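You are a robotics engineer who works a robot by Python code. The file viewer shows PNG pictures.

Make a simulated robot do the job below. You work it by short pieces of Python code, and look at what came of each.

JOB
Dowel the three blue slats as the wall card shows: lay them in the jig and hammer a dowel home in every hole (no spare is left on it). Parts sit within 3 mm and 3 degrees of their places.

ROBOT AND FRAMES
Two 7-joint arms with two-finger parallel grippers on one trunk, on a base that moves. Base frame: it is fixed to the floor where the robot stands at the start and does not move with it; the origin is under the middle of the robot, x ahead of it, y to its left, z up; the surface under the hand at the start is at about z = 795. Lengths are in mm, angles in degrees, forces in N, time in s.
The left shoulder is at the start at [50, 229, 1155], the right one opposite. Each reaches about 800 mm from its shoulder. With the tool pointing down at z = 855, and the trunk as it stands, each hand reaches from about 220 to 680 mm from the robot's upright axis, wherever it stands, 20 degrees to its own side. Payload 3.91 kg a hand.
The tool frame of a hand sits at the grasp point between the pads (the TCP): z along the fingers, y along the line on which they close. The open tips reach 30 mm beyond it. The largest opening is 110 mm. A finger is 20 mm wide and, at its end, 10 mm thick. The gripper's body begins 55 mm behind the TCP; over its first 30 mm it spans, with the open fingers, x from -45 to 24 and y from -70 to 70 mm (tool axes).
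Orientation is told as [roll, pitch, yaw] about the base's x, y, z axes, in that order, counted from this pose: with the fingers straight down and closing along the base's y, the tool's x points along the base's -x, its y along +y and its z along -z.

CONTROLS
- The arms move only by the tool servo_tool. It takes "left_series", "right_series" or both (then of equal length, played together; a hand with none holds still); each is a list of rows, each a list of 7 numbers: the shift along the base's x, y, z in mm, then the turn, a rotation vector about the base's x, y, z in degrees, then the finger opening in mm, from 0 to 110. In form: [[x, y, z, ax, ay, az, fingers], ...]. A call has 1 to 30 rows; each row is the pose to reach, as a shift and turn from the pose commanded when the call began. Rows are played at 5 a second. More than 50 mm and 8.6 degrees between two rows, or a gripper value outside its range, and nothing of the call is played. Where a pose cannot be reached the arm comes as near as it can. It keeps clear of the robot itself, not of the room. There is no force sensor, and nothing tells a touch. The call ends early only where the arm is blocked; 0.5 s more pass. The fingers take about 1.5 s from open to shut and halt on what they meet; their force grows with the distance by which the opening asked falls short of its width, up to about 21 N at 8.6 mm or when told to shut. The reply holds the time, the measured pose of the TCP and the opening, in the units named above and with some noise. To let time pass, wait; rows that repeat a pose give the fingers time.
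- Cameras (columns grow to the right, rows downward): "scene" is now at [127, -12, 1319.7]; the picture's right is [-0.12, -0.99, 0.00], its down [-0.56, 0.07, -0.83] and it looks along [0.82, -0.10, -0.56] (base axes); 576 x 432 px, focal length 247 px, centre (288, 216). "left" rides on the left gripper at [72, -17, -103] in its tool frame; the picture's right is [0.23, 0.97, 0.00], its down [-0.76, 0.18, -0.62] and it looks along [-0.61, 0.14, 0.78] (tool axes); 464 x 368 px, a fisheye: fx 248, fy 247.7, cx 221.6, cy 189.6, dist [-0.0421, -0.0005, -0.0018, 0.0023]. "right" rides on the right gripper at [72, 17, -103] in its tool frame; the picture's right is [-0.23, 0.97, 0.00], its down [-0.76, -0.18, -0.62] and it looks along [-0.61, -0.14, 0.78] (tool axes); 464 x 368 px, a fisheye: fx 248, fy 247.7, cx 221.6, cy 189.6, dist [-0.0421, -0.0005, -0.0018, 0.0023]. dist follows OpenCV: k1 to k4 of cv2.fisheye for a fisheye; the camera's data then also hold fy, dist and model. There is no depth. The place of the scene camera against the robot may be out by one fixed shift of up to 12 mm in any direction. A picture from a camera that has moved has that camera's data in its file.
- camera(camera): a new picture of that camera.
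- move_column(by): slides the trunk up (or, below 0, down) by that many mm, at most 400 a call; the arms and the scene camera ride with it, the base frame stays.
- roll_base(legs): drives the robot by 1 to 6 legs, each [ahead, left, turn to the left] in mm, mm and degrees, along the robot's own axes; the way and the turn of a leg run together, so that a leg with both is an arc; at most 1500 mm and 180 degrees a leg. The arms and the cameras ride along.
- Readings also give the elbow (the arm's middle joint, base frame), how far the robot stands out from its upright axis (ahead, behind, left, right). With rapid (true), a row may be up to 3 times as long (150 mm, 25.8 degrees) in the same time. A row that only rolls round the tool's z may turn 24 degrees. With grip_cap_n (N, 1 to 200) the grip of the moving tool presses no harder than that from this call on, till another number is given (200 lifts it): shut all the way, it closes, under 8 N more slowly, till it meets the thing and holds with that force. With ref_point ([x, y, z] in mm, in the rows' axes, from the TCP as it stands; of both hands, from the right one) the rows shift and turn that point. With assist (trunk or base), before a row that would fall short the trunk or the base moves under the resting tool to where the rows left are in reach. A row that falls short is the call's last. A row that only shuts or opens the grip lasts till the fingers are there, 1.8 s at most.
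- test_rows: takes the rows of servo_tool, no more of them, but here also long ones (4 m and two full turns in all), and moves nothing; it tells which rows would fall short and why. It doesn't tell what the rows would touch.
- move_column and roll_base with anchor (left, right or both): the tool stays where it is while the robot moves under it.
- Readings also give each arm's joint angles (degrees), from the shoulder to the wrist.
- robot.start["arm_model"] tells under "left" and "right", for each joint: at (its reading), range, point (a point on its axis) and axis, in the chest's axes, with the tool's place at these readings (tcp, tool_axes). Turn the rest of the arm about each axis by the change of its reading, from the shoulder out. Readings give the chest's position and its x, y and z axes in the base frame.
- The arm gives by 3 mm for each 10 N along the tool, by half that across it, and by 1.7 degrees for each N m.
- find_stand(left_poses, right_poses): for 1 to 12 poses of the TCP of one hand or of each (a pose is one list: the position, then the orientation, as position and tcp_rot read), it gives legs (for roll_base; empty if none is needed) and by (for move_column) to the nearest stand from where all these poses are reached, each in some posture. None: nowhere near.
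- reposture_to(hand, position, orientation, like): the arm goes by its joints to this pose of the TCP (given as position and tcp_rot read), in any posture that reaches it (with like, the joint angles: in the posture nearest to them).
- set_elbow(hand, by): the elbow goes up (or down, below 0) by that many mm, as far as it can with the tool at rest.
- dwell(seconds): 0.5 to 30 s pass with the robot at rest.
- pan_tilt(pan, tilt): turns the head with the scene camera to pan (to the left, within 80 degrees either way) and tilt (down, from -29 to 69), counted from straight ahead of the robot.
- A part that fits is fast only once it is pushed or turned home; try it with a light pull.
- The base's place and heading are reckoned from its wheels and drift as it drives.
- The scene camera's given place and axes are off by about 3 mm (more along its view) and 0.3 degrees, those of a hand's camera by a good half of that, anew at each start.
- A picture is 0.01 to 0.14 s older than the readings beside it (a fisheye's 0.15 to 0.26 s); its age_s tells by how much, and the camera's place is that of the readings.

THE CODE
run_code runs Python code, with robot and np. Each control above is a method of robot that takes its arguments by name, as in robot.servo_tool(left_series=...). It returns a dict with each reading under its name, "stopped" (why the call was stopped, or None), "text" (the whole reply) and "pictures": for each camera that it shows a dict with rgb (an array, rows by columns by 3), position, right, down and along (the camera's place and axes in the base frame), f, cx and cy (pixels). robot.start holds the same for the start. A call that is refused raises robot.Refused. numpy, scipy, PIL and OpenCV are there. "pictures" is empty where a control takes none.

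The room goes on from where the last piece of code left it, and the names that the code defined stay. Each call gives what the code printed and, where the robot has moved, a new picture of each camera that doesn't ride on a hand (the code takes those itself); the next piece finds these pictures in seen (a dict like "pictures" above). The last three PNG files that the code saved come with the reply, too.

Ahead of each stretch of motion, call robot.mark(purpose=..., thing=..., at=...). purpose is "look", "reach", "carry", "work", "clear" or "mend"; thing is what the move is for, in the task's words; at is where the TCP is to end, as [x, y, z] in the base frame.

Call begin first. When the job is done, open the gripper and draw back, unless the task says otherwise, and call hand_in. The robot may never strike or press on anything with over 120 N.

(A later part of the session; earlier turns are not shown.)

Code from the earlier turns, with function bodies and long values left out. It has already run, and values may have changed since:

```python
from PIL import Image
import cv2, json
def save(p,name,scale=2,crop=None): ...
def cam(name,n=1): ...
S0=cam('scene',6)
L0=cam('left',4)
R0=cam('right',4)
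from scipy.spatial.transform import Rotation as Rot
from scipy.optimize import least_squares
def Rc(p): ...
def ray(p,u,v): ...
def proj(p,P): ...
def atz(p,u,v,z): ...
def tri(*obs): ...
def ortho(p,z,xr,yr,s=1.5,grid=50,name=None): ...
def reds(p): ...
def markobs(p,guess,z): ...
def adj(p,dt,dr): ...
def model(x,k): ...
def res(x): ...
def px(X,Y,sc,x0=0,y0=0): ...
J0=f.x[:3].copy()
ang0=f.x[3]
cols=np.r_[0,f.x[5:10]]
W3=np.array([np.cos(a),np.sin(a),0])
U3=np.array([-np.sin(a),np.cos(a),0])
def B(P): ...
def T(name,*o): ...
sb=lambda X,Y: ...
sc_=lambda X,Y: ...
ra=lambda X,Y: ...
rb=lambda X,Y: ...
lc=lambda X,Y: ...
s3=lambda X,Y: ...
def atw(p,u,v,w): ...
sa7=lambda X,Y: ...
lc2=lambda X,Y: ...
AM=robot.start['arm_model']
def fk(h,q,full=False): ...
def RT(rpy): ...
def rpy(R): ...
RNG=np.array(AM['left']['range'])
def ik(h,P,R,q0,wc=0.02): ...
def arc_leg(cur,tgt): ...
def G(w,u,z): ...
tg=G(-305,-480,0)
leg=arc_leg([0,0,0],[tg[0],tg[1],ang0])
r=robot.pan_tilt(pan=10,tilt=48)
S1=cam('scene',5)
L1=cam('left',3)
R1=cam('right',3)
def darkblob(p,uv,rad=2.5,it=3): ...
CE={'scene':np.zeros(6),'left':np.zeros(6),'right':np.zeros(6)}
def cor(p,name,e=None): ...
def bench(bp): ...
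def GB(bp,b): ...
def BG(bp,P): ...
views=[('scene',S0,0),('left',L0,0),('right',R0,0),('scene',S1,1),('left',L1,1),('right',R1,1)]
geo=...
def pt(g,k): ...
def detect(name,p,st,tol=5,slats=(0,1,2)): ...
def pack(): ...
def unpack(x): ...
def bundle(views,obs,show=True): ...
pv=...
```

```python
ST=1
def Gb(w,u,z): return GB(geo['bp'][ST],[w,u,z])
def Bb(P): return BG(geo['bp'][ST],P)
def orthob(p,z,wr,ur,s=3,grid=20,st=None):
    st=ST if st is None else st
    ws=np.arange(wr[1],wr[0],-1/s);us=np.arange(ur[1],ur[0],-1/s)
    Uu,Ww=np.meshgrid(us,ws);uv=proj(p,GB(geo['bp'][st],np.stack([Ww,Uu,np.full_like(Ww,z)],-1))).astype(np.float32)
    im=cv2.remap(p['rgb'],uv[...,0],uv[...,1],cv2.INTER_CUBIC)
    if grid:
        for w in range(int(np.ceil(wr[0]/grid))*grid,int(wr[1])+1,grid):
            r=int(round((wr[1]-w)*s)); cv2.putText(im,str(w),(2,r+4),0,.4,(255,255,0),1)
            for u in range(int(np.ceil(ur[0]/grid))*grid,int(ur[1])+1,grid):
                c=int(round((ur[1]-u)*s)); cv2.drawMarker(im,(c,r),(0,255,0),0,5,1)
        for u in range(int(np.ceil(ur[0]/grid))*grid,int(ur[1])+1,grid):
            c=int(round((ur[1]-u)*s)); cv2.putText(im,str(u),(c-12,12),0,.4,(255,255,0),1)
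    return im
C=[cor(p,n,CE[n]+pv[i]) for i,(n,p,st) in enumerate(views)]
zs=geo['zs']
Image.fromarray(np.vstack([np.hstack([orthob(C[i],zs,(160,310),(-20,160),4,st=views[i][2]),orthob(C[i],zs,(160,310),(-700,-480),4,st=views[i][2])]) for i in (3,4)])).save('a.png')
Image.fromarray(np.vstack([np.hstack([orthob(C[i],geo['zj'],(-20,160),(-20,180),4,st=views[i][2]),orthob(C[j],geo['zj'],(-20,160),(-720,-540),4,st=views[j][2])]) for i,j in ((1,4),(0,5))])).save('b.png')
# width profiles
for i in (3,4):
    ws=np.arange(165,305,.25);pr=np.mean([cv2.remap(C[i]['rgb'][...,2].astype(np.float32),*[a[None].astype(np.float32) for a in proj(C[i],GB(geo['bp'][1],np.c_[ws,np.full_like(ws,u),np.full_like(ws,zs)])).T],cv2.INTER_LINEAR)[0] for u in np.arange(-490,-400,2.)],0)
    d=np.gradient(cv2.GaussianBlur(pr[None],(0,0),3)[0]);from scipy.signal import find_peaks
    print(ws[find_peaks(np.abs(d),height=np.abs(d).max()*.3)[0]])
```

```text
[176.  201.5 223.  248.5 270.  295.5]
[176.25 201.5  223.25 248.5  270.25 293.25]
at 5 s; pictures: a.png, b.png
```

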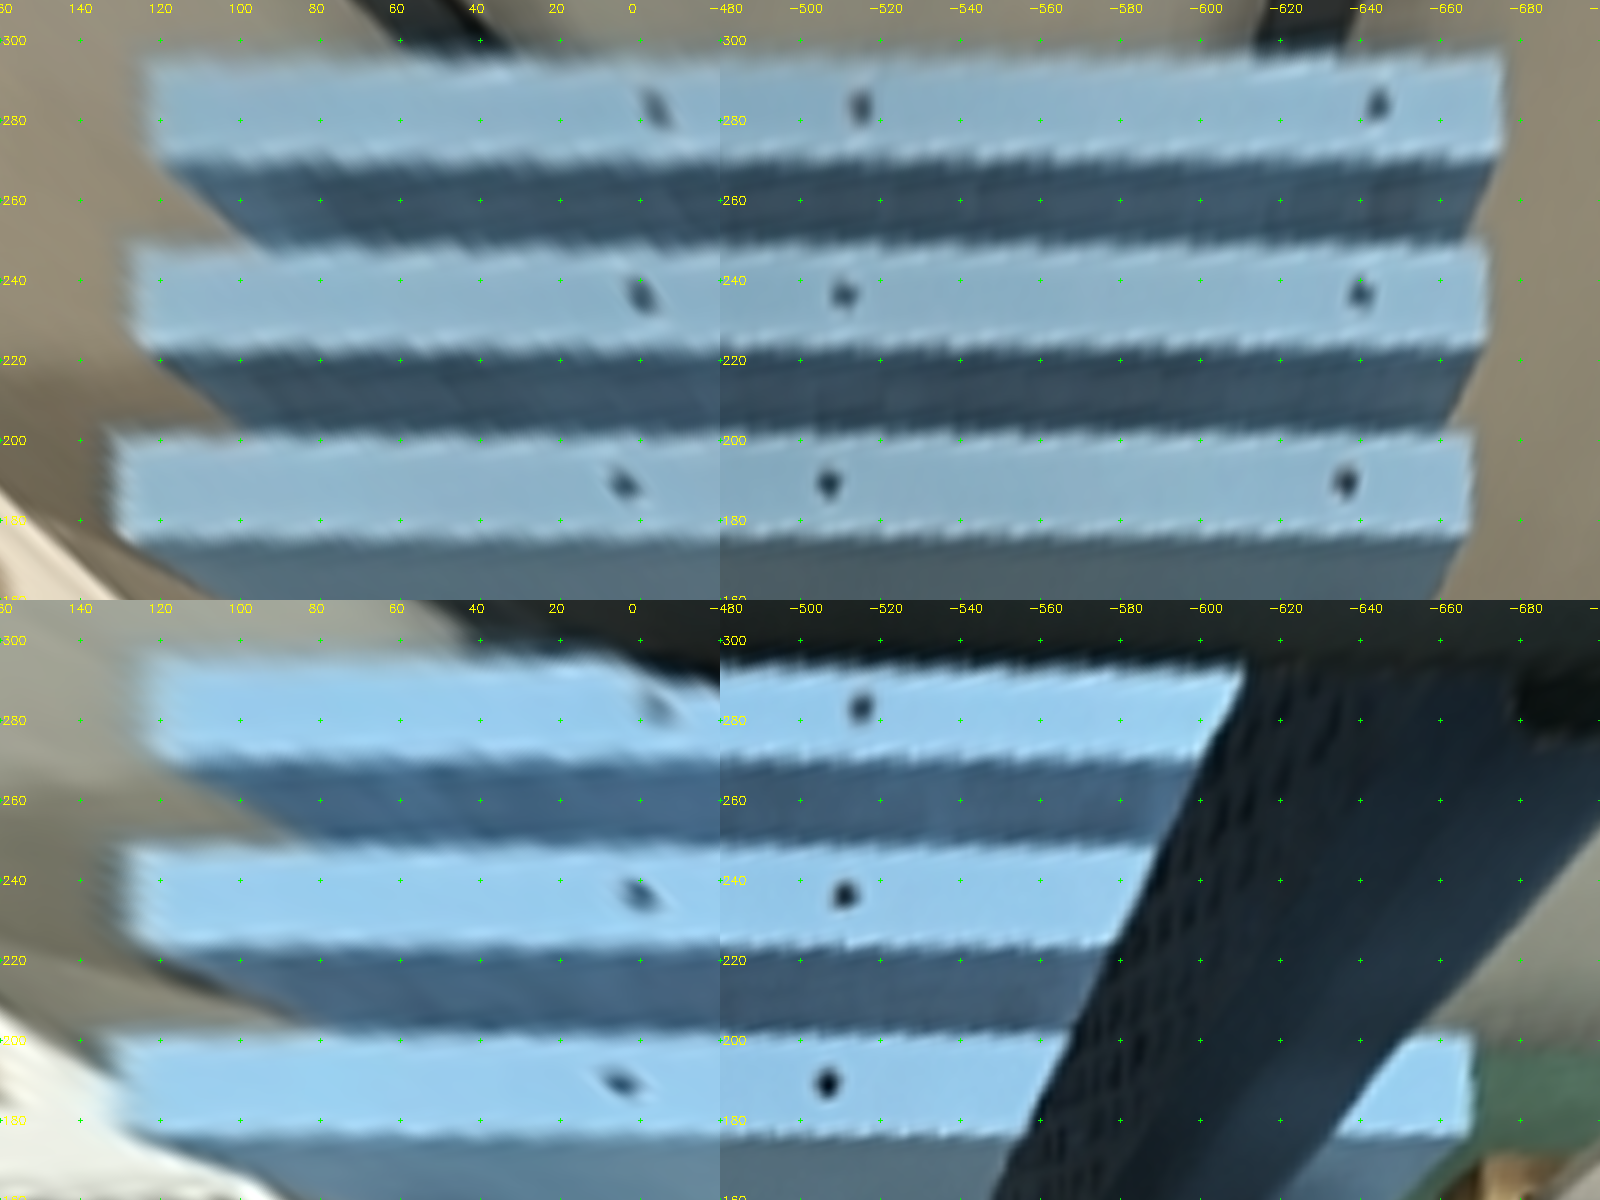

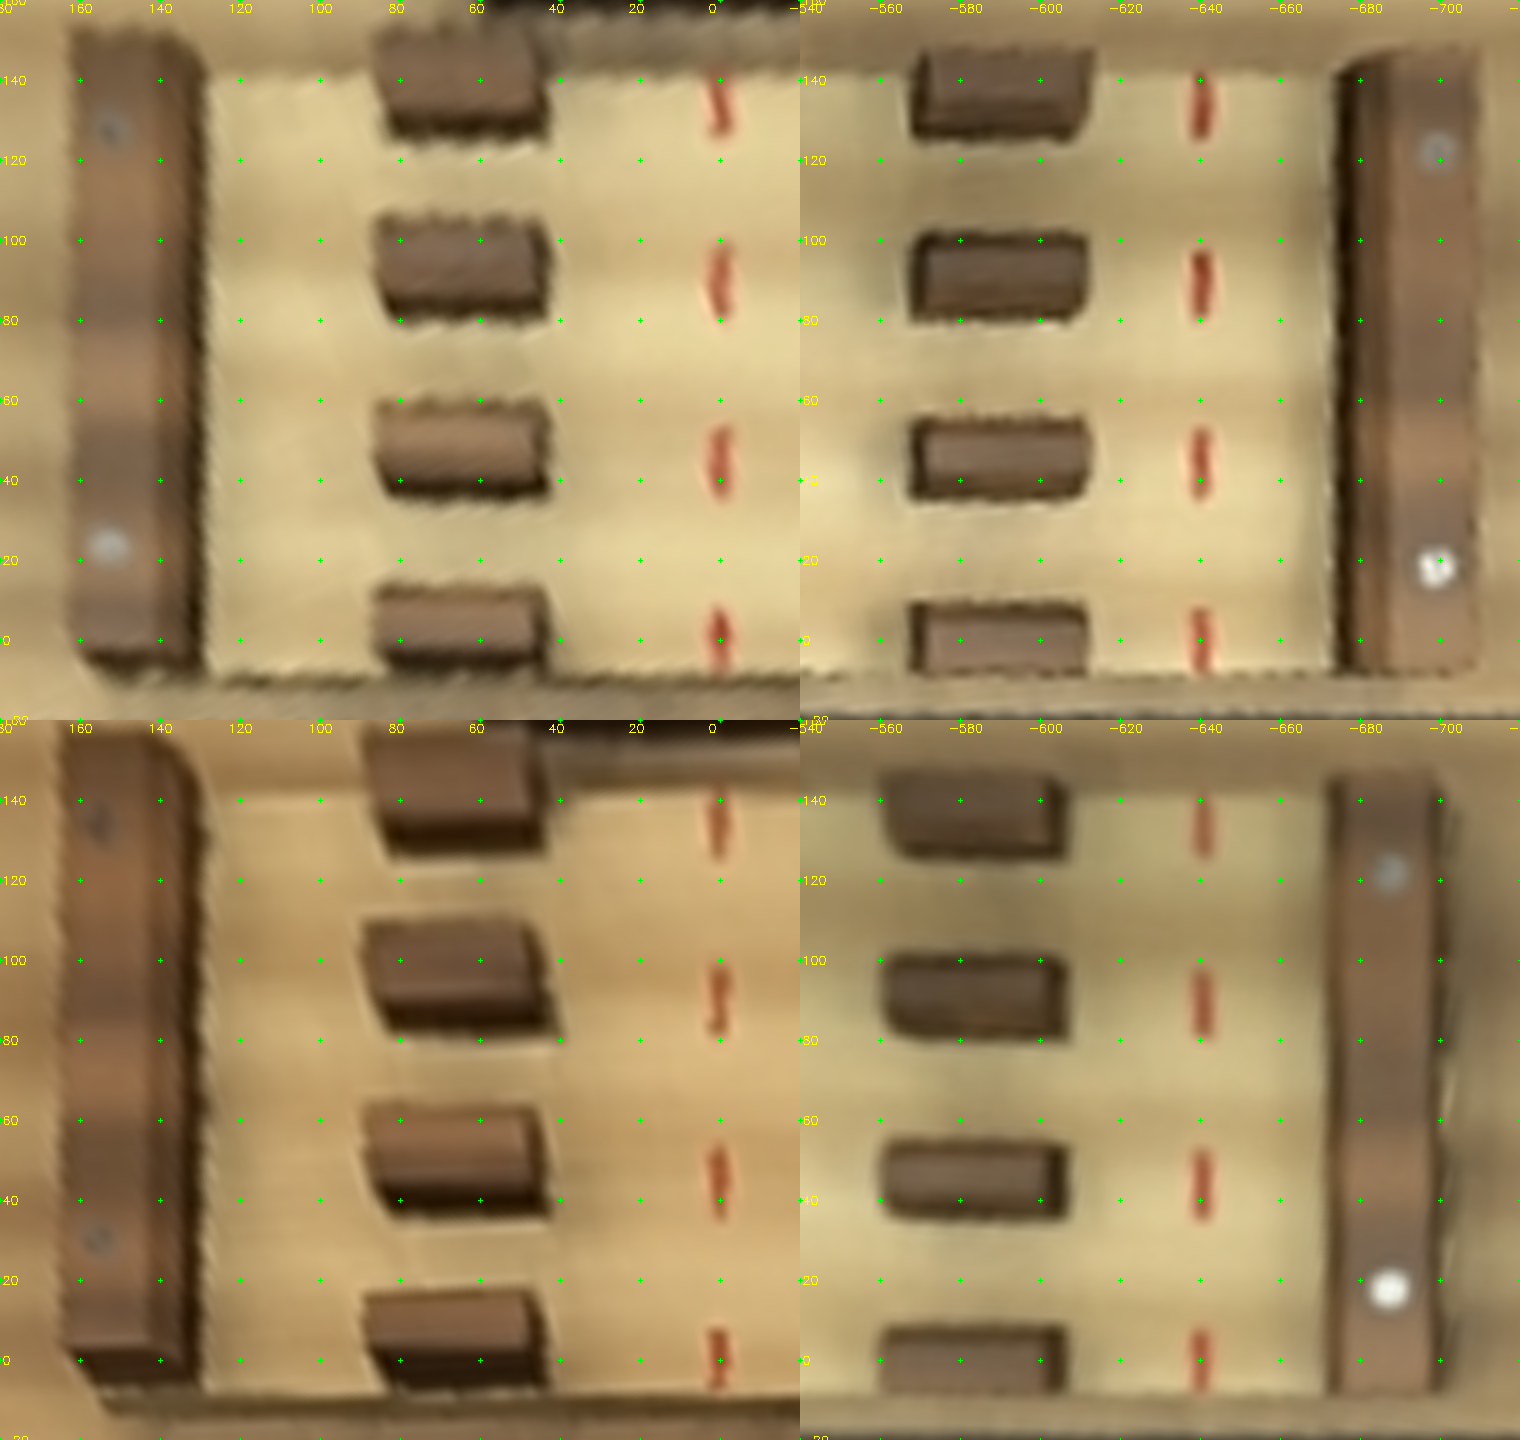

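```python
from scipy.spatial.transform import Slerp
def readings(n=8):
    rs=[robot.camera(camera='scene') for i in range(n)]
    return rs
rs=readings(1);print(rs[0].keys());print(rs[0]['text'])
def pose_from_cam(p,h):
    # tool pose implied by the nominal camera data
    return None
```

```text
dict_keys(['stopped', 'text', 'taken', 'pictures'])
taken
at 5 s; pictures: none, as the robot has not moved
```

```python
np.set_printoptions(precision=4)
for h in ('left','right'):
    for i in range(3):
        p=robot.camera(camera=h)['pictures'][h];print(p['position'],p['right'],p['along'])
    Rt=RT(r[h+'_tcp_rot']);print(Rt.T@(p['position']-r[h+'_position']));print((Rt.T@Rc(p)).T)
for h,p in (('left',L0),('right',R0)):
    P,Rt=fk(h,AM[h]['at']);P=P+np.array([0,0,1155]);print(Rt.T@(p['position']-P));print((Rt.T@Rc(p)).T)
```

```text
[ 355.1 -408.2 1312.3] [-0.0485  0.9988  0.0009] [ 0.6234  0.031  -0.7813]
[ 355.1 -408.2 1312.3] [-0.0485  0.9988  0.0009] [ 0.6234  0.031  -0.7813]
[ 355.1 -408.2 1312.3] [-0.0485  0.9988  0.0009] [ 0.6234  0.031  -0.7813]
[  73.8919  -16.3756 -102.5291]
[[ 0.2246  0.9744 -0.0013]
 [-0.7625  0.1749 -0.6229]
 [-0.6067  0.1409  0.7823]]
[ 313.4 -722.5 1286.3] [ 0.3989  0.917  -0.0008] [ 0.5722 -0.2495 -0.7812]
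[ 313.4 -722.5 1286.3] [ 0.3989  0.917  -0.0008] [ 0.5722 -0.2495 -0.7812]
[ 313.4 -722.5 1286.3] [ 0.3989  0.917  -0.0008] [ 0.5722 -0.2495 -0.7812]
[  71.6039   14.7015 -104.1251]
[[-0.2285  0.9735  0.0011]
 [-0.7617 -0.1781 -0.623 ]
 [-0.6063 -0.1432  0.7823]]
[  73.0917  -15.836  -101.3726]
[[ 0.2252  0.9743  0.0015]
 [-0.7619  0.177  -0.623 ]
 [-0.6073  0.1392  0.7822]]
[  70.4891   15.5906 -103.0938]
[[-0.228   0.9737  0.0005]
 [-0.7618 -0.178  -0.6228]
 [-0.6063 -0.1424  0.7824]]
at 5 s; pictures: none, as the robot has not moved
```

```python
np.set_printoptions(precision=2)
MOUNT={'left':[],'right':[]}
def note_mount(h,p,rd):
    Rt=RT(rd[h+'_tcp_rot']);MOUNT[h].append((Rt.T@(p['position']-np.array(rd[h+'_position'])),Rt.T@Rc(p)))
def mount(h):
    return np.mean([m[0] for m in MOUNT[h]],0),Rot.from_matrix(np.array([m[1] for m in MOUNT[h]])).mean().as_matrix()
def tool(h,p):
    t,Rm=mount(h);Rt=Rc(p)@Rm.T;return p['position']-Rt@t,Rt
note_mount('left',L0,robot.start);note_mount('right',R0,robot.start);note_mount('left',L1,r);note_mount('right',R1,r)
CMD={'left':[*tool('left',L1),110.],'right':[*tool('right',R1),110.]}
LAST=r
def RB(yaw,roll=0,pitch=0): # tool orientation in bench axes
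    return bench(geo['bp'][ST])[1]@RT([roll,pitch,yaw])
def dense(start,wps,blend):
    pts=[start]+list(wps);n=len(pts)
    P=np.array([p[0] for p in pts],float);Wd=np.array([p[2] for p in pts],float)
    sl=Slerp(np.arange(n),Rot.from_matrix(np.array([p[1] for p in pts])))
    ts=np.linspace(0,n-1,(n-1)*200+1)
    X=np.stack([np.interp(ts,np.arange(n),P[:,k]) for k in range(3)],1)
    L=np.linalg.norm(np.diff(P,axis=0),axis=1)
    bl=blend if hasattr(blend,'__len__') else [blend]*(n-2)
    for i in range(1,n-1):
        if bl[i-1]<=0 or L[i-1]<1e-6 or L[i]<1e-6: continue
        a=min(bl[i-1]/L[i-1],.5 if i>1 else .95);b=min(bl[i-1]/L[i],.5 if i<n-2 else .95)
        m=(ts>=i-a)&(ts<=i+b);s=np.where(ts[m]<i,.5*(ts[m]-(i-a))/a,.5+.5*(ts[m]-i)/b)[:,None]
        A=P[i]+(P[i-1]-P[i])*a;Bq=P[i]+(P[i+1]-P[i])*b
        X[m]=(1-s)**2*A+2*s*(1-s)*P[i]+s*s*Bq
    return X,sl(ts),np.interp(ts,np.arange(n),Wd)
def plan(wp,v=40,wv=7.5,blend=30,ramp=1.5,vend=None,nmin=1):
    D={h:dense(tuple(CMD[h]),w,blend) for h,w in wp.items()}
    c=0
    for h,(X,Rr,Wd) in D.items():
        c=np.maximum(c,np.maximum(np.linalg.norm(np.diff(X,axis=0),axis=1)/v,np.degrees((Rr[1:]*Rr[:-1].inv()).magnitude())/wv))
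        c=np.maximum(c,np.abs(np.diff(Wd))/16)
    s=np.r_[0,np.cumsum(c+1e-9)];S=s[-1]
    N=max(int(np.ceil(S+ramp)),nmin)
    tt=np.linspace(0,N,N*50+1);rr=max(min(ramp,N/2),1e-3)
    vel=np.minimum(1,np.minimum(tt,N-tt)/rr);pos=np.r_[0,np.cumsum((vel[1:]+vel[:-1])/2)];pos*=S/pos[-1]
    idx=np.interp(pos[50::50],s,np.arange(len(s)))
    out={}
    for h,(X,Rr,Wd) in D.items():
        ii=np.arange(len(X));sl=Slerp(ii,Rr)
        out[h]=[(np.array([np.interp(i,ii,X[:,k]) for k in range(3)]),sl([min(i,ii[-1])])[0].as_matrix(),float(np.interp(i,ii,Wd))) for i in idx]
    return out
def torows(h,poses):
    P0,R0_,_=CMD[h]
    return [[*map(float,P-P0),*map(float,np.degrees(Rot.from_matrix(R@R0_.T).as_rotvec())),float(np.clip(w,0,110))] for P,R,w in poses]
def play(pl,test=False,quiet=False,**kw):
    global LAST
    n=len(next(iter(pl.values())))
    if test:
        step=int(np.ceil(n/30))
        return print(robot.test_rows(**{h+'_series':torows(h,p[::-1][::step][::-1]) for h,p in pl.items()})['text'])
    for i in range(0,n,30):
        rr=robot.servo_tool(**{h+'_series':torows(h,p[i:i+30]) for h,p in pl.items()},**kw);LAST=rr
        for h,p in pl.items(): CMD[h]=list(p[i:i+30][-1])
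        if rr['stopped']:
            print('STOPPED',rr['text']);raise RuntimeError('stopped')
    if not quiet:
        for h in pl: print(h,'t',rr['time_s'],'cmd',Bb(CMD[h][0]),'read',Bb(rr[h+'_position']),'rot err',np.degrees(Rot.from_matrix(RT(rr[h+'_tcp_rot'])@CMD[h][1].T).as_rotvec()),'w',rr[h+'_width'],rr[h+'_joint angles'])
    return rr
def shot(h,n=2,keep=True):
    p=cam(h,n)
    if keep and h!='scene': note_mount(h,p,LAST)
    return p
def slatw(s,u): 
    k=geo['sl'][s];return k[0]+np.radians(k[2])*(u+266)
UL,UR=-66,-560
pl=plan({'left':[(Gb(slatw(0,UL),UL,1100),RB(90),36),(Gb(slatw(0,UL),UL,1058),RB(90),36)],'right':[(Gb(slatw(0,UR),UR,1100),RB(-90),36),(Gb(slatw(0,UR),UR,1058),RB(-90),36)]},blend=40)
print(len(pl['left']));play(pl,test=True)
for s_ in (2,):
    play({'left':pl['left'][1::2]+[(Gb(283,UL,1100),RB(90),36),(Gb(283,UL,1008),RB(90),36),(Gb(100,UL,1008),RB(90),36),(Gb(22,UL,850),RB(90),36)],'right':pl['right'][1::2]+[(Gb(283,UR,1100),RB(-90),36),(Gb(283,UR,1008),RB(-90),36),(Gb(100,UR,1008),RB(-90),36),(Gb(22,UR,850),RB(-90),36)]},test=True)
```

```text
15
right hand would fall short: row 11, 12, 13, 14, 15 (row 11: joint 1, 2 at its end (1 is at the shoulder); short by 13.0 mm and 4.0 degrees; another posture of the arm reaches the last pose; with assist the robot looks for a place from which the rows are in reach)
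right hand would fall short: row 6, 7, 8, 9, 10, 11 (row 6: joint 1, 2 at its end (1 is at the shoulder); short by 34.0 mm and 11.0 degrees; another posture of the arm reaches the last pose; with assist the robot looks for a place from which the rows are in reach)
at 5 s; pictures: scene
```

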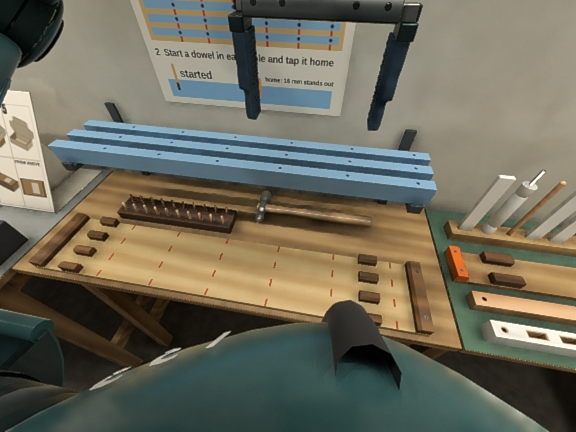

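```python
def chest(rd=None):
    rd=rd or LAST;return np.array(rd['chest position']),np.array(rd['chest axes']).T
def ikb(h,P,R,q0,wc=.02):
    c,Rch=chest();return ik(h,Rch.T@(P-c),Rch.T@R,np.array(q0,float),wc)
def fkb(h,q):
    c,Rch=chest();P,R,pts=fk(h,q,True);return Rch@P+c,Rch@R,pts@Rch.T+c
q0=np.array(LAST['right_joint angles']);np.set_printoptions(precision=0)
for tgt in [(189,UR,1100),(150,UR,1110),(120,-600,1120)]:
    q1,e=ikb('right',Gb(*tgt),RB(-90),[100,20,-100,80,-80,85,-40]);print(tgt,q1,e)
    for t in np.linspace(0,1,9):
        P,R,pts=fkb('right',q0+(q1-q0)*t);print('  ',Bb(P),rpy(R),Bb(pts[3]),Bb(pts[5]))
np.set_printoptions(precision=2)
```

```text
(189, -560, 1100) [ 119.   21. -108.   82.  -63.   88.  -34.] 0.005660613727479159
   [  57. -788. 1182.] [  0.  -0. -10.] [-205. -935. 1353.] [  57. -788. 1372.]
   [  49. -862. 1173.] [ 13.   0. -37.] [-254. -978. 1295.] [  30. -901. 1358.]
   [  53. -893. 1134.] [ 24.  12. -55.] [ -265. -1005.  1222.] [  22. -973. 1304.]
   [  79. -875. 1090.] [ 28.  27. -64.] [ -236. -1012.  1155.] [  51. -989. 1240.]
   [ 118. -814. 1063.] [ 23.  39. -70.] [-177. -999. 1114.] [ 108. -948. 1197.]
   [ 151. -729. 1058.] [ 11.  44. -77.] [-103. -968. 1111.] [ 166. -862. 1193.]
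   [ 168. -645. 1066.] [ -1.  37. -85.] [ -38. -922. 1147.] [ 201. -754. 1218.]
   [ 175. -584. 1078.] [ -6.  21. -91.] [   2. -863. 1213.] [ 205. -646. 1255.]
   [ 189. -560. 1100.] [   0.    0. -100.] [   4. -797. 1292.] [ 189. -560. 1290.]
(150, -560, 1110) [ 122.   25. -107.   91.  -61.   87.  -29.] 0.005035811456725859
   [  57. -788. 1182.] [  0.  -0. -10.] [-205. -935. 1353.] [  57. -788. 1372.]
   [  46. -856. 1173.] [ 13.   0. -37.] [-255. -977. 1297.] [  27. -895. 1359.]
   [  47. -882. 1139.] [ 24.  11. -55.] [ -268. -1004.  1226.] [  18. -960. 1309.]
   [  70. -862. 1101.] [ 27.  26. -64.] [ -241. -1012.  1161.] [  43. -973. 1253.]
   [ 103. -801. 1080.] [ 24.  38. -69.] [ -183. -1001.  1121.] [  94. -932. 1217.]
   [ 130. -719. 1079.] [ 12.  42. -75.] [-111. -974. 1120.] [ 144. -849. 1217.]
   [ 140. -638. 1088.] [  0.  36. -83.] [ -48. -931. 1157.] [ 172. -745. 1243.]
   [ 142. -581. 1097.] [ -5.  20. -90.] [ -10. -877. 1224.] [ 170. -642. 1275.]
   [ 150. -560. 1110.] [   0.    0. -100.] [ -10. -815. 1304.] [ 150. -560. 1300.]
(120, -600, 1120) [ 126.   33. -107.  101.  -60.   89.  -28.] 0.005288425715557692
   [  57. -788. 1182.] [  0.  -0. -10.] [-205. -935. 1353.] [  57. -788. 1372.]
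   [  41. -852. 1175.] [ 12.  -0. -36.] [-257. -975. 1302.] [  24. -886. 1361.]
   [  38. -877. 1144.] [ 22.   9. -54.] [ -274. -1001.  1236.] [  11. -947. 1319.]
   [  54. -858. 1111.] [ 26.  23. -63.] [ -252. -1012.  1175.] [  28. -961. 1269.]
   [  82. -805. 1093.] [ 23.  34. -68.] [ -201. -1007.  1136.] [  70. -927. 1238.]
   [ 104. -733. 1092.] [ 13.  38. -74.] [-136. -987. 1132.] [ 113. -855. 1237.]
   [ 113. -663. 1100.] [  2.  33. -81.] [ -76. -953. 1166.] [ 138. -763. 1260.]
   [ 114. -614. 1108.] [ -3.  19. -89.] [ -39. -909. 1229.] [ 137. -672. 1288.]
   [ 120. -600. 1120.] [   0.    0. -100.] [ -36. -857. 1308.] [ 120. -600. 1310.]
at 5 s; pictures: none, as the robot has not moved
```

```python
robot.mark(purpose='reach',thing='front blue slat',at=Gb(slatw(0,UR),UR,1009).tolist())
Pt=Gb(140,-580,1120);q1,e=ikb('right',Pt,RB(-90),[100,20,-100,80,-80,85,-40])
LAST=robot.reposture_to(hand='right',position=Pt.tolist(),orientation=rpy(RB(-90)).tolist(),like=q1.tolist());print(LAST['text'])
p=shot('right');print(tool('right',p)[0]-Pt, rpy(tool('right',p)[1]))
CMD['right']=[Pt,RB(-90),110.]
pl=plan({'left':[(Gb(slatw(0,UL)-15,UL,1100),RB(90),36),(Gb(slatw(0,UL),UL,1058),RB(90),36)],'right':[(Gb(slatw(0,UR),UR,1085),RB(-90),36),(Gb(slatw(0,UR),UR,1058),RB(-90),36)]},blend=40)
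play(pl,test=True)
```

```text
Traceback (most recent call last):
  File "code18", line 4, in <module>
    LAST=robot.reposture_to(hand='right',position=Pt.tolist(),orientation=rpy(RB(-90)).tolist(),like=q1.tolist());print(LAST['text'])
Refused: it found no way there; nothing moved
at 5 s; pictures: scene
```

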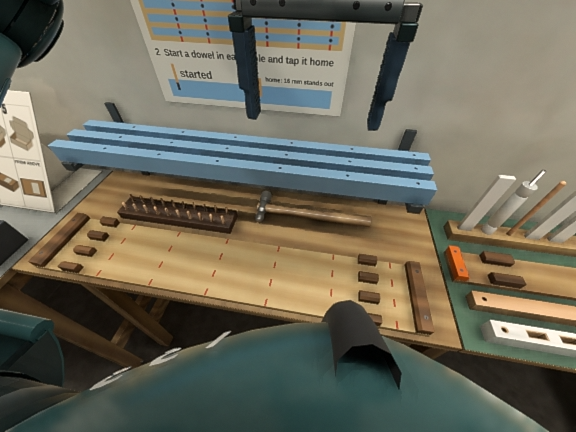

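```python
robot.mark(purpose='reach',thing='front blue slat',at=Gb(slatw(0,UL),UL,1009).tolist())
pl=plan({'left':[(Gb(slatw(0,UL)-15,UL,1100),RB(90),36),(Gb(slatw(0,UL),UL,1058),RB(90),36)]},blend=40)
play(pl)
robot.mark(purpose='reach',thing='front blue slat',at=Gb(slatw(0,UR),UR,1009).tolist())
LAST=robot.reposture_to(hand='right',position=Pt.tolist(),orientation=rpy(RB(-90)).tolist(),like=q1.tolist());print(LAST['text'])
p=shot('right');print(tool('right',p)[0]-Pt, rpy(tool('right',p)[1]))
CMD['right']=[Pt,RB(-90),110.]
```

```text
left t 8.6 cmd [ 189.02  -66.   1058.  ] read [ 188.86  -64.96 1057.3 ] rot err [-0.2   0.03 -0.16] w 36.8 [109.7, 61.8, -101.3, 82.1, -81.6, 97.3, -69.9]
Traceback (most recent call last):
  File "code19", line 6, in <module>
    LAST=robot.reposture_to(hand='right',position=Pt.tolist(),orientation=rpy(RB(-90)).tolist(),like=q1.tolist());print(LAST['text'])
Refused: it found no way there; nothing moved
at 9 s; pictures: scene
```

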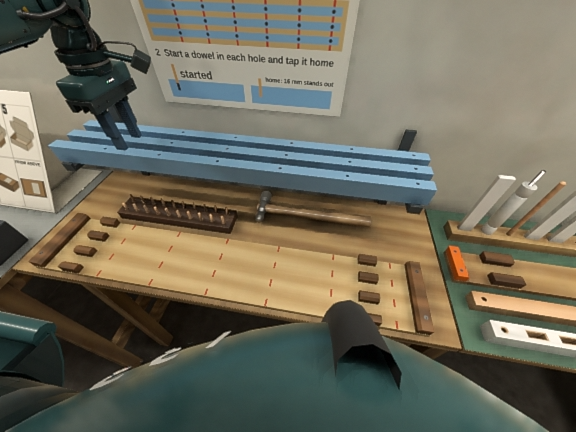

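```python
def ikq1(h,P,R,q1v,q0):
    c,Rch=chest();Pc=Rch.T@(P-c);Rc_=Rch.T@R
    def r(q):
        p,Rt=fk(h,q);return np.r_[p-Pc,np.degrees(Rot.from_matrix(Rt@Rc_.T).as_rotvec())*3,(q[0]-q1v)*.3]
    s=least_squares(r,q0,bounds=(RNG[:,0],RNG[:,1]));return s.x,np.linalg.norm(s.fun[:6])
q0=np.array(LAST['right_joint angles']);done=False
for tgt in [(185,-560,1090),(150,-580,1100),(130,-620,1110),(120,-680,1110),(100,-720,1120)]:
    for q1v in (115,100,88):
        Pt=Gb(*tgt);q1,e=ikq1('right',Pt,RB(-90),q1v,[100,20,-100,80,-80,85,-40])
        path=np.array([Bb(fkb('right',q0+(q1-q0)*t)[0]) for t in np.linspace(0,1,21)])
        ok=e<1 and not ((path[:,0]>120)&(path[:,2]<1075)).any() and abs(q1[5])<110
        print(tgt,q1.round(),round(e,1),path[:,2].min().round(),ok)
        if not ok: continue
        try:
            LAST=robot.reposture_to(hand='right',position=Pt.tolist(),orientation=rpy(RB(-90)).tolist(),like=q1.tolist());print(LAST['text']);done=True;break
        except robot.Refused as ex: print('  ',ex)
    if done:break
if done:
    p=shot('right');print(tool('right',p)[0]-Pt, rpy(tool('right',p)[1]));CMD['right']=[Pt,RB(-90),110.]
```

```text
(185, -560, 1090) [ 115.   23. -104.   84.  -67.   89.  -32.] 0.0 1053.0 False
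(185, -560, 1090) [100.  23. -82.  84. -82. 103. -28.] 0.0 1041.0 False
(185, -560, 1090) [ 88.  20. -64.  84. -95. 115. -28.] 0.0 1029.0 False
(150, -580, 1100) [115.  29. -99.  94. -68.  92. -27.] 0.0 1068.0 False
(150, -580, 1100) [100.  29. -79.  94. -80. 105. -23.] 0.0 1058.0 False
(150, -580, 1100) [ 90.  26. -65.  94. -88. 115. -22.] 0.1 1048.0 False
(130, -620, 1110) [115.  37. -96. 100. -69.  96. -27.] 0.0 1078.0 True
time_s: 13.2
left_position: [637.3, -61.9, 1057.2]
left_tcp_rot: [0.0, 0.1, 79.8]
left_width: 36.8
left_joint angles: [110.8, 61.7, -102.6, 82.1, -81.1, 97.0, -69.9]
left_elbow: [372.2, 72.2, 1207.7]
right_position: [484.3, -599.7, 1109.7]
right_tcp_rot: [0.1, 0.2, -100.0]
right_width: 110.0
right_joint angles: [112.7, 37.7, -92.5, 100.2, -70.2, 97.8, -27.0]
right_elbow: [291.3, -826.7, 1250.9]
trunk travel left (down, up): [-375.0, 128.0]
robot x, y, heading: [82.4, -375.6, -10.5]
stands out: [547.0, 295.0, 554.0, 464.0]
chest position: [79.1, -377.4, 1152.9]
chest axes: [[0.9837, -0.1797, 0.0001], [0.1797, 0.9837, 0.0], [0.0, 0.0, 1.0]]
head pan, tilt: [10.1, 48.1]
[ 3.    0.18 -0.18] [  0.11   0.2  -99.94]
at 13 s; pictures: scene
```

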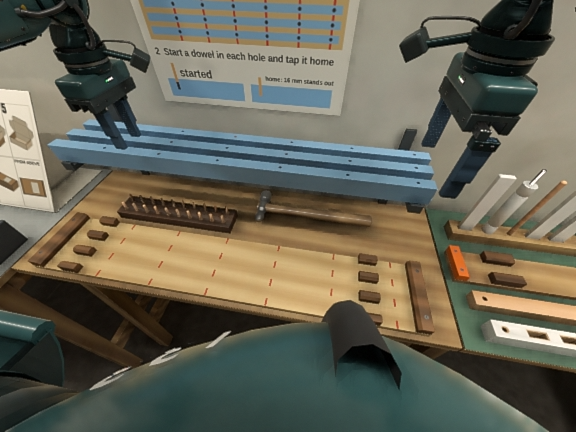

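```python
pl=plan({'right':[(Gb(slatw(0,UR),UR,1085),RB(-90),36),(Gb(slatw(0,UR),UR,1058),RB(-90),36)]},blend=25)
play(pl)
L2=shot('left');R2=shot('right')
for h in MOUNT:
    for m in MOUNT[h]: print(h,m[0],np.degrees(Rot.from_matrix(m[1]@MOUNT[h][0][1].T).as_rotvec()))
def overlay(p,pts,sc=2.5,name=None,crop=None,col=(255,0,0)):
    im=p['rgb'];x0=y0=0
    if crop: im=im[crop[1]:crop[3],crop[0]:crop[2]];x0,y0=crop[:2]
    im=cv2.resize(np.ascontiguousarray(im),None,fx=sc,fy=sc,interpolation=cv2.INTER_CUBIC)
    for P in pts:
        u,v=proj(p,P);cv2.circle(im,(int(round((u-x0+.5)*sc-.5)),int(round((v-y0+.5)*sc-.5))),2,col,-1)
    if name: Image.fromarray(im).save(name)
    return im
def fingerpts(h,p,w):
    P,R=tool(h,p);return [P+R@np.array([x,y*(w/2+t),30]) for x in(-10,10) for y in(-1,1) for t in (0,10)]
for h,p,n in (('left',L2,'a.png'),('right',R2,'b.png')):
    pts=[GB(geo['bp'][1],pt(geo,('h',c,s))) for c in range(6) for s in range(3)]+[Gb(slatw(s,u)+e*12.75,u,zs) for s in range(3) for u in range(-660,130,20) for e in(-1,1)]
    overlay(cor(p,h),pts+fingerpts(h,p,36),3,n,(60,0,400,280))
```

```text
right t 15.0 cmd [ 189.17 -560.   1058.  ] read [ 187.42 -558.   1058.1 ] rot err [ 0.06 -0.21 -0.16] w 35.8 [105.8, 23.9, -96.0, 85.1, -75.7, 91.6, -29.7]
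left [  73.62  -15.98 -101.4 ] [0. 0. 0.]
left [  73.89  -16.38 -102.53] [-0.08  0.01  0.05]
left [  71.91  -15.85 -102.67] [-0.   -0.   -0.19]
right [  69.5    14.58 -103.57] [0. 0. 0.]
right [  71.6    14.7  -104.13] [-0.04 -0.    0.07]
right [  73.05   17.93 -104.01] [-0.04 -0.   -0.05]
right [  70.16   18.57 -103.51] [-0.04  0.04 -0.12]
at 15 s; pictures: scene, a.png, b.png
```

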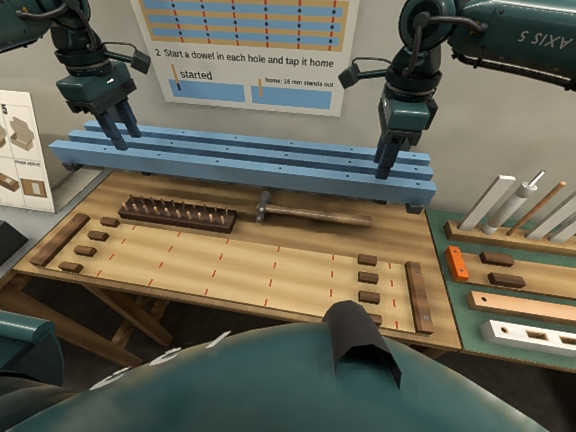

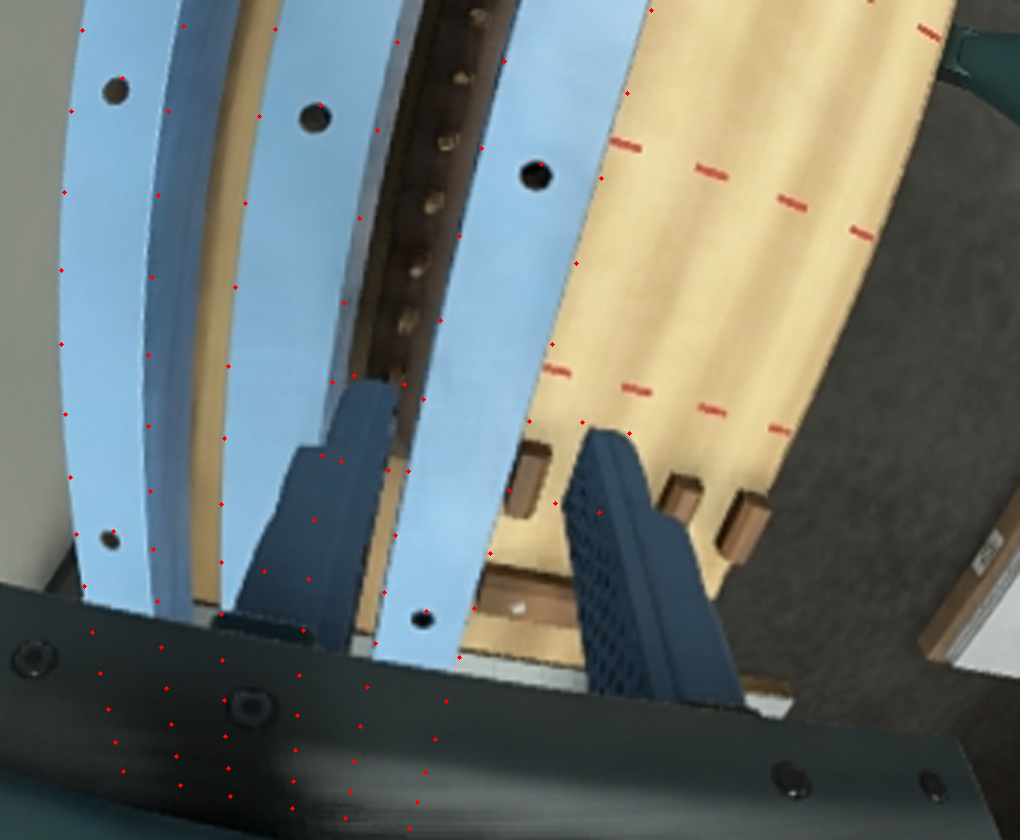

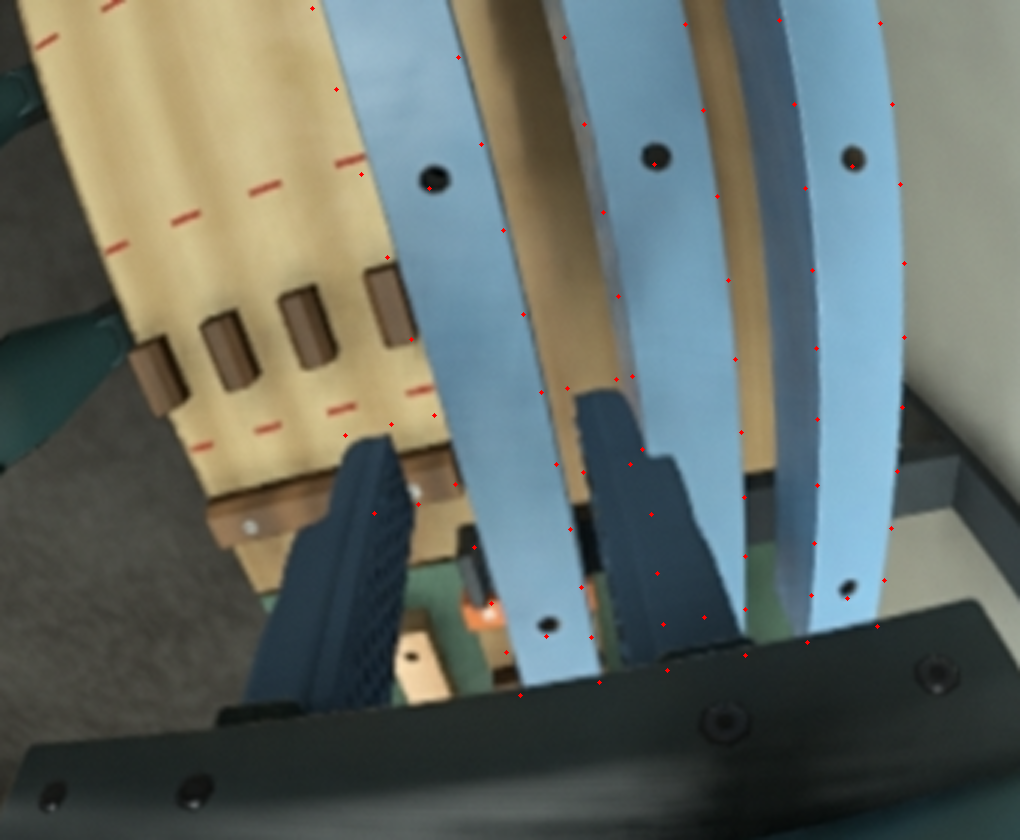

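```python
def holeblob(p,P,search=6):
    uv=proj(p,P);dist=np.linalg.norm(P-p['position']);rad=max(3.1*248/dist,1.5)
    u,v=uv;H,Wd=p['rgb'].shape[:2];m=int(rad*2.2+search+2)
    if not(rad+3<u<Wd-rad-4 and rad+3<v<H-rad-4): return None
    x0,y0=max(int(u)-m,0),max(int(v)-m,0);g=p['rgb'][y0:int(v)+m+1,x0:int(u)+m+1].astype(np.float32);b=g[...,2]
    yy,xx=np.mgrid[:b.shape[0],:b.shape[1]];xx=xx+x0;yy=yy+y0
    k=int(2*np.ceil(rad*1.35)+1)
    cl=cv2.morphologyEx(b,cv2.MORPH_CLOSE,cv2.getStructuringElement(cv2.MORPH_ELLIPSE,(k,k)))
    d=cv2.GaussianBlur(cl-b,(0,0),rad*.5)*(np.hypot(xx-u,yy-v)<search+1)
    i=np.argmax(d);u,v=xx.flat[i],yy.flat[i]
    if d.flat[i]<35: return None
    for _ in range(4):
        rr=np.hypot(xx-u,yy-v);ring=(rr>rad*1.25+1)&(rr<rad*1.25+3)
        bg=np.median(b[ring]);fg=np.percentile(b[rr<max(rad*.8,1.2)],80) if rad>2.5 else b[rr<1.5].min()
        if bg<130 or np.percentile(b[ring],10)<.7*bg or bg-fg<30: return None
        w=np.clip((bg-b)/(bg-fg)*1.4-.2,0,1)*(rr<rad*1.25+1);u,v=(w*xx).sum()/w.sum(),(w*yy).sum()/w.sum()
    return np.array([u,v])
def markblob(p,P,search=5):
    uv=proj(p,P);e=proj(p,P+bench(geo['bp'][ST])[1][:,0]*8.5)-proj(p,P-bench(geo['bp'][ST])[1][:,0]*8.5);L=np.linalg.norm(e)
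    u,v=uv;H,Wd=p['rgb'].shape[:2];m=int(L*.5+search+4)
    if not(L/2+2<u<Wd-L/2-3 and L/2+2<v<H-L/2-3): return None
    x0,y0=max(int(u)-m,0),max(int(v)-m,0);im=p['rgb'][y0:int(v)+m+1,x0:int(u)+m+1].astype(float)
    yy,xx=np.mgrid[:im.shape[0],:im.shape[1]];xx=xx+x0;yy=yy+y0
    s=(im[...,0]-im[...,1])/(im[...,0]+20);s=s*(im[...,0]>70);pk=(s*(np.hypot(xx-u,yy-v)<search)).max()
    if pk<.25: return None
    bg=max(np.median(s),.05);w=np.clip(s-bg-(pk-bg)*.3,0,(pk-bg)*.4)
    n,lab,st,ce=cv2.connectedComponentsWithStats((w>0).astype(np.uint8))
    if n<2: return None
    i=1+np.argmin(np.linalg.norm(ce[1:]-uv,axis=1));w=w*(lab==i);c=np.array([(w*xx).sum(),(w*yy).sum()])/w.sum()
    t=((xx-c[0])*e[0]+(yy-c[1])*e[1])/L;ln=np.sqrt(12*(w*t*t).sum()/w.sum())
    if np.linalg.norm(c-uv)>search or abs(ln-L)>.15*L+1: return None
    return c
def feats(p,slats):
    o=[]
    for c in range(6):
        for r_ in range(4):
            P=GB(geo['bp'][ST],pt(geo,('m',c,r_)));b=markblob(p,P)
            if b is not None:o.append((('m',c,r_),P,b))
        for s in slats:
            P=GB(geo['bp'][ST],pt(geo,('h',c,s)));b=holeblob(p,P)
            if b is not None:o.append((('h',c,s),P,b))
    return o
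def pnp(p,o,sp=2.,sr=.15,show=True):
    def res(x):
        q=adj(p,x[:3],x[3:]);return np.r_[((proj(q,np.array([a[1] for a in o]))-np.array([a[2] for a in o]))/.25).ravel(),x[:3]/sp,x[3:]/sr]
    f=least_squares(res,np.zeros(6),loss='soft_l1')
    if show: print(' pnp',f.x,'n',len(o),'res px',np.abs(f.fun[:-6]).mean()*.25,np.abs(f.fun[:-6]).max()*.25)
    return adj(p,f.x[:3],f.x[3:])
MT={'left':np.array([72,-17,-103.]),'right':np.array([72,17,-103.])}
MR={h:mount(h)[1]@Rot.from_rotvec(np.radians(CE[h][3:])).as_matrix() for h in MT}
def toolc(h,q):
    Rt=Rc(q)@MR[h].T;return q['position']-Rt@MT[h],Rt
def incam(h,p):
    q=dict(p);q['position']=MT[h].copy();q['right'],q['down'],q['along']=MR[h].T;return q
ims=[]
for h,p,w in (('left',L2,36.8),('right',R2,35.8)):
    q=cor(p,h);o=feats(q,(0,1,2));q=pnp(q,o);P,R=toolc(h,q);print(h,Bb(P),rpy(bench(geo['bp'][ST])[1].T@R),[a[0] for a in o])
    pts=[np.array([x,y*(w/2+t),z]) for x,t,z in [(x,0,z) for x in(-10,10) for z in (30,20,10,0,-10,-20)]+[(10,10,30)] for y in(-1,1)]
    ims.append(overlay(incam(h,p),pts,7,crop=(130,110,320,240)))
Image.fromarray(ims[0]).save('a.png');Image.fromarray(ims[1]).save('b.png')
```

```text
pnp [-0.29 -3.09 -0.84  0.15  0.27  0.02] n 14 res px 0.13978541730103616 0.45639198569557493
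left [ 186.94  -65.68 1056.19] [ 0.27 -0.   89.9 ] [('m', 0, 0), ('m', 0, 1), ('m', 0, 2), ('m', 0, 3), ('h', 0, 0), ('h', 0, 2), ('m', 1, 0), ('m', 1, 1), ('m', 1, 2), ('m', 1, 3), ('h', 1, 0), ('h', 1, 1), ('h', 1, 2), ('m', 2, 0)]
 pnp [-0.98 -0.23  2.33 -0.31  0.19  0.03] n 12 res px 0.10837775709219748 0.29884412249123216
right [ 188.38 -559.54 1060.83] [  0.08  -0.21 -90.03] [('m', 3, 0), ('m', 4, 0), ('m', 4, 1), ('m', 4, 2), ('h', 4, 0), ('h', 4, 1), ('h', 4, 2), ('m', 5, 0), ('m', 5, 1), ('m', 5, 2), ('h', 5, 0), ('h', 5, 2)]
at 15 s; pictures: a.png, b.png
```

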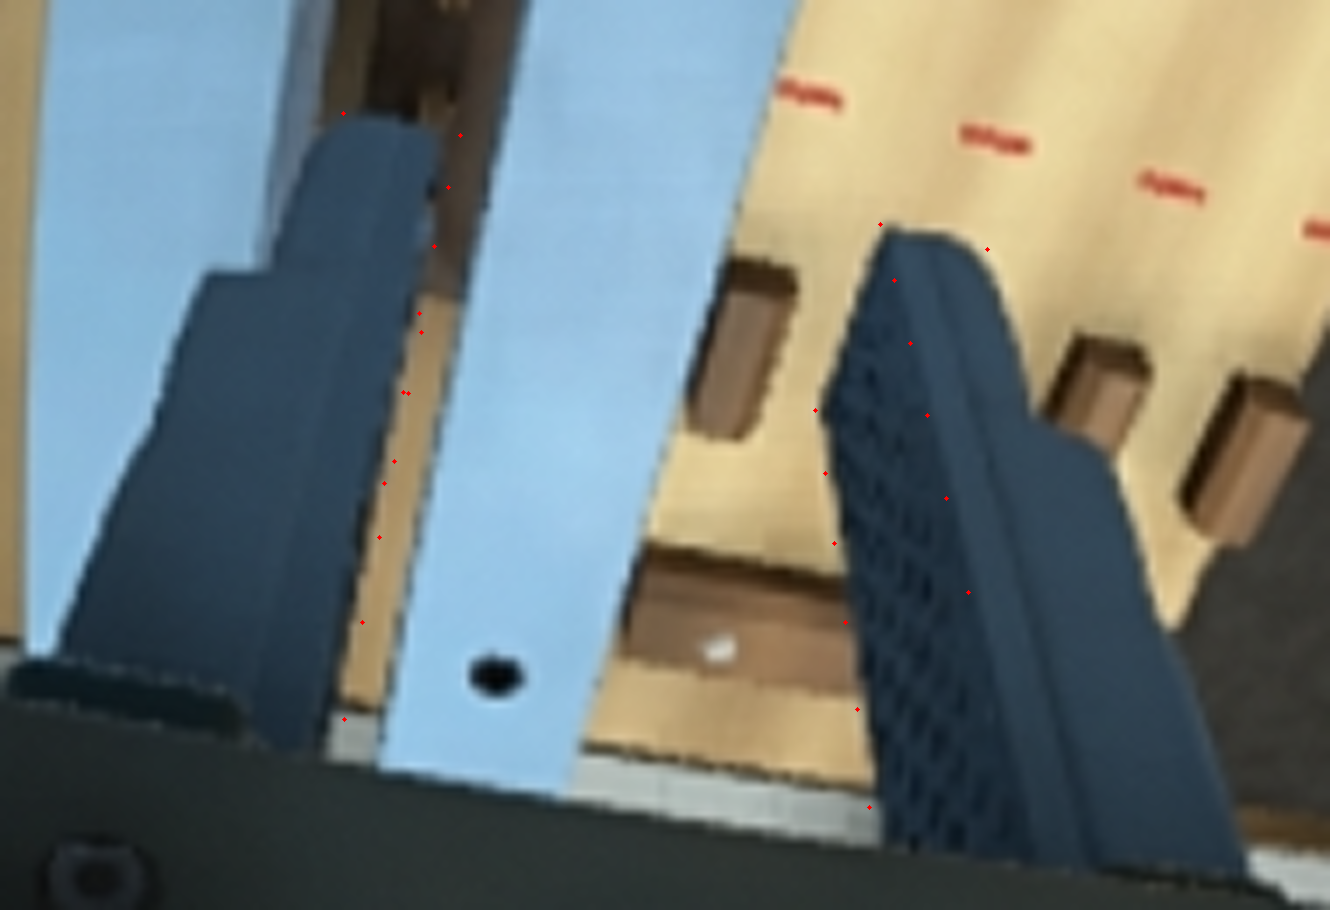

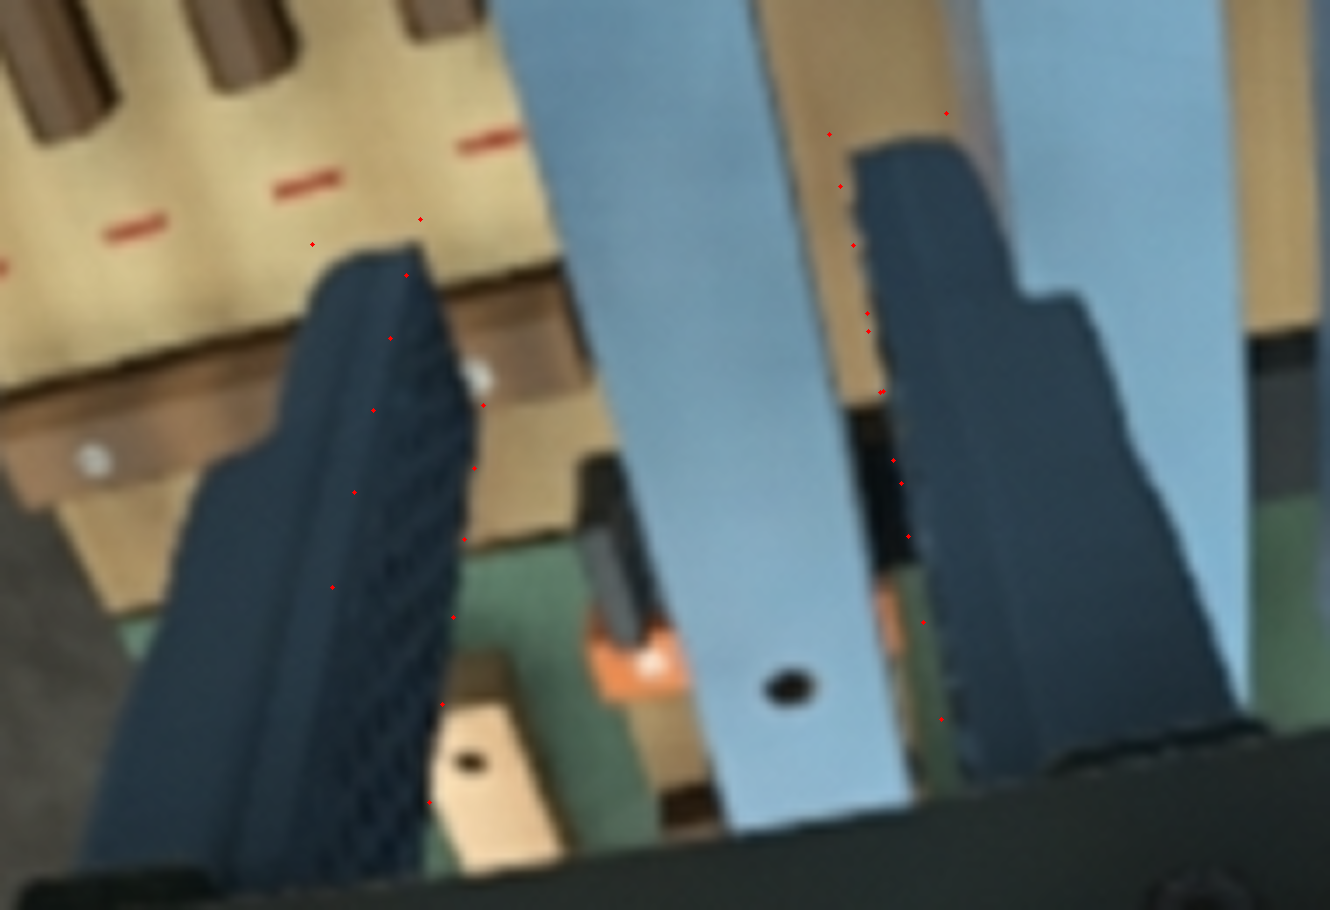

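```python
MT['left'][1]=-16.65;MT['right'][1]=16.7
OFF={'left':np.array([1.7,-.3,1.5]),'right':np.array([.5,-.5,-2.5])}
YAW={'left':90,'right':-90};US={'left':UL,'right':UR}
def both(f,width):
    # f(h)-> list of bench points
    return {h:[(Gb(*(np.array(b)+OFF[h])),RB(YAW[h]),width) for b in f(h)] for h in('left','right')}
def grip(hs,w,**kw):
    return play({h:[(CMD[h][0],CMD[h][1],w)] for h in hs},**kw)
play(plan(both(lambda h:[(slatw(0,US[h]),US[h],zs+8)],36),v=25))
grip(('left','right'),10)
L3=shot('left');R3=shot('right');save(L3,'a.png',2);save(R3,'b.png',2)
```

```text
left t 16.3 cmd [ 190.72  -66.3  1013.17] read [ 191.04  -65.19 1011.2 ] rot err [-0.1   0.02 -0.26] w 36.8 [105.4, 62.6, -103.7, 83.6, -82.9, 90.9, -69.6]
right t 16.3 cmd [ 189.67 -560.5  1009.17] read [ 190.21 -560.56 1007.7 ] rot err [ 0.06 -0.21 -0.16] w 35.8 [101.3, 24.6, -98.3, 87.0, -79.7, 86.9, -29.0]
left t 16.8 cmd [ 190.72  -66.3  1013.17] read [ 191.04  -65.19 1011.2 ] rot err [ 0.    0.   -0.26] w 24.6 [105.5, 62.6, -103.7, 83.6, -82.9, 90.9, -69.5]
right t 16.8 cmd [ 189.67 -560.5  1009.17] read [ 190.09 -560.48 1007.6 ] rot err [ 0.06 -0.21 -0.16] w 24.9 [101.3, 24.6, -98.2, 87.0, -79.6, 87.0, -29.0]
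at 17 s; pictures: scene, a.png, b.png
```

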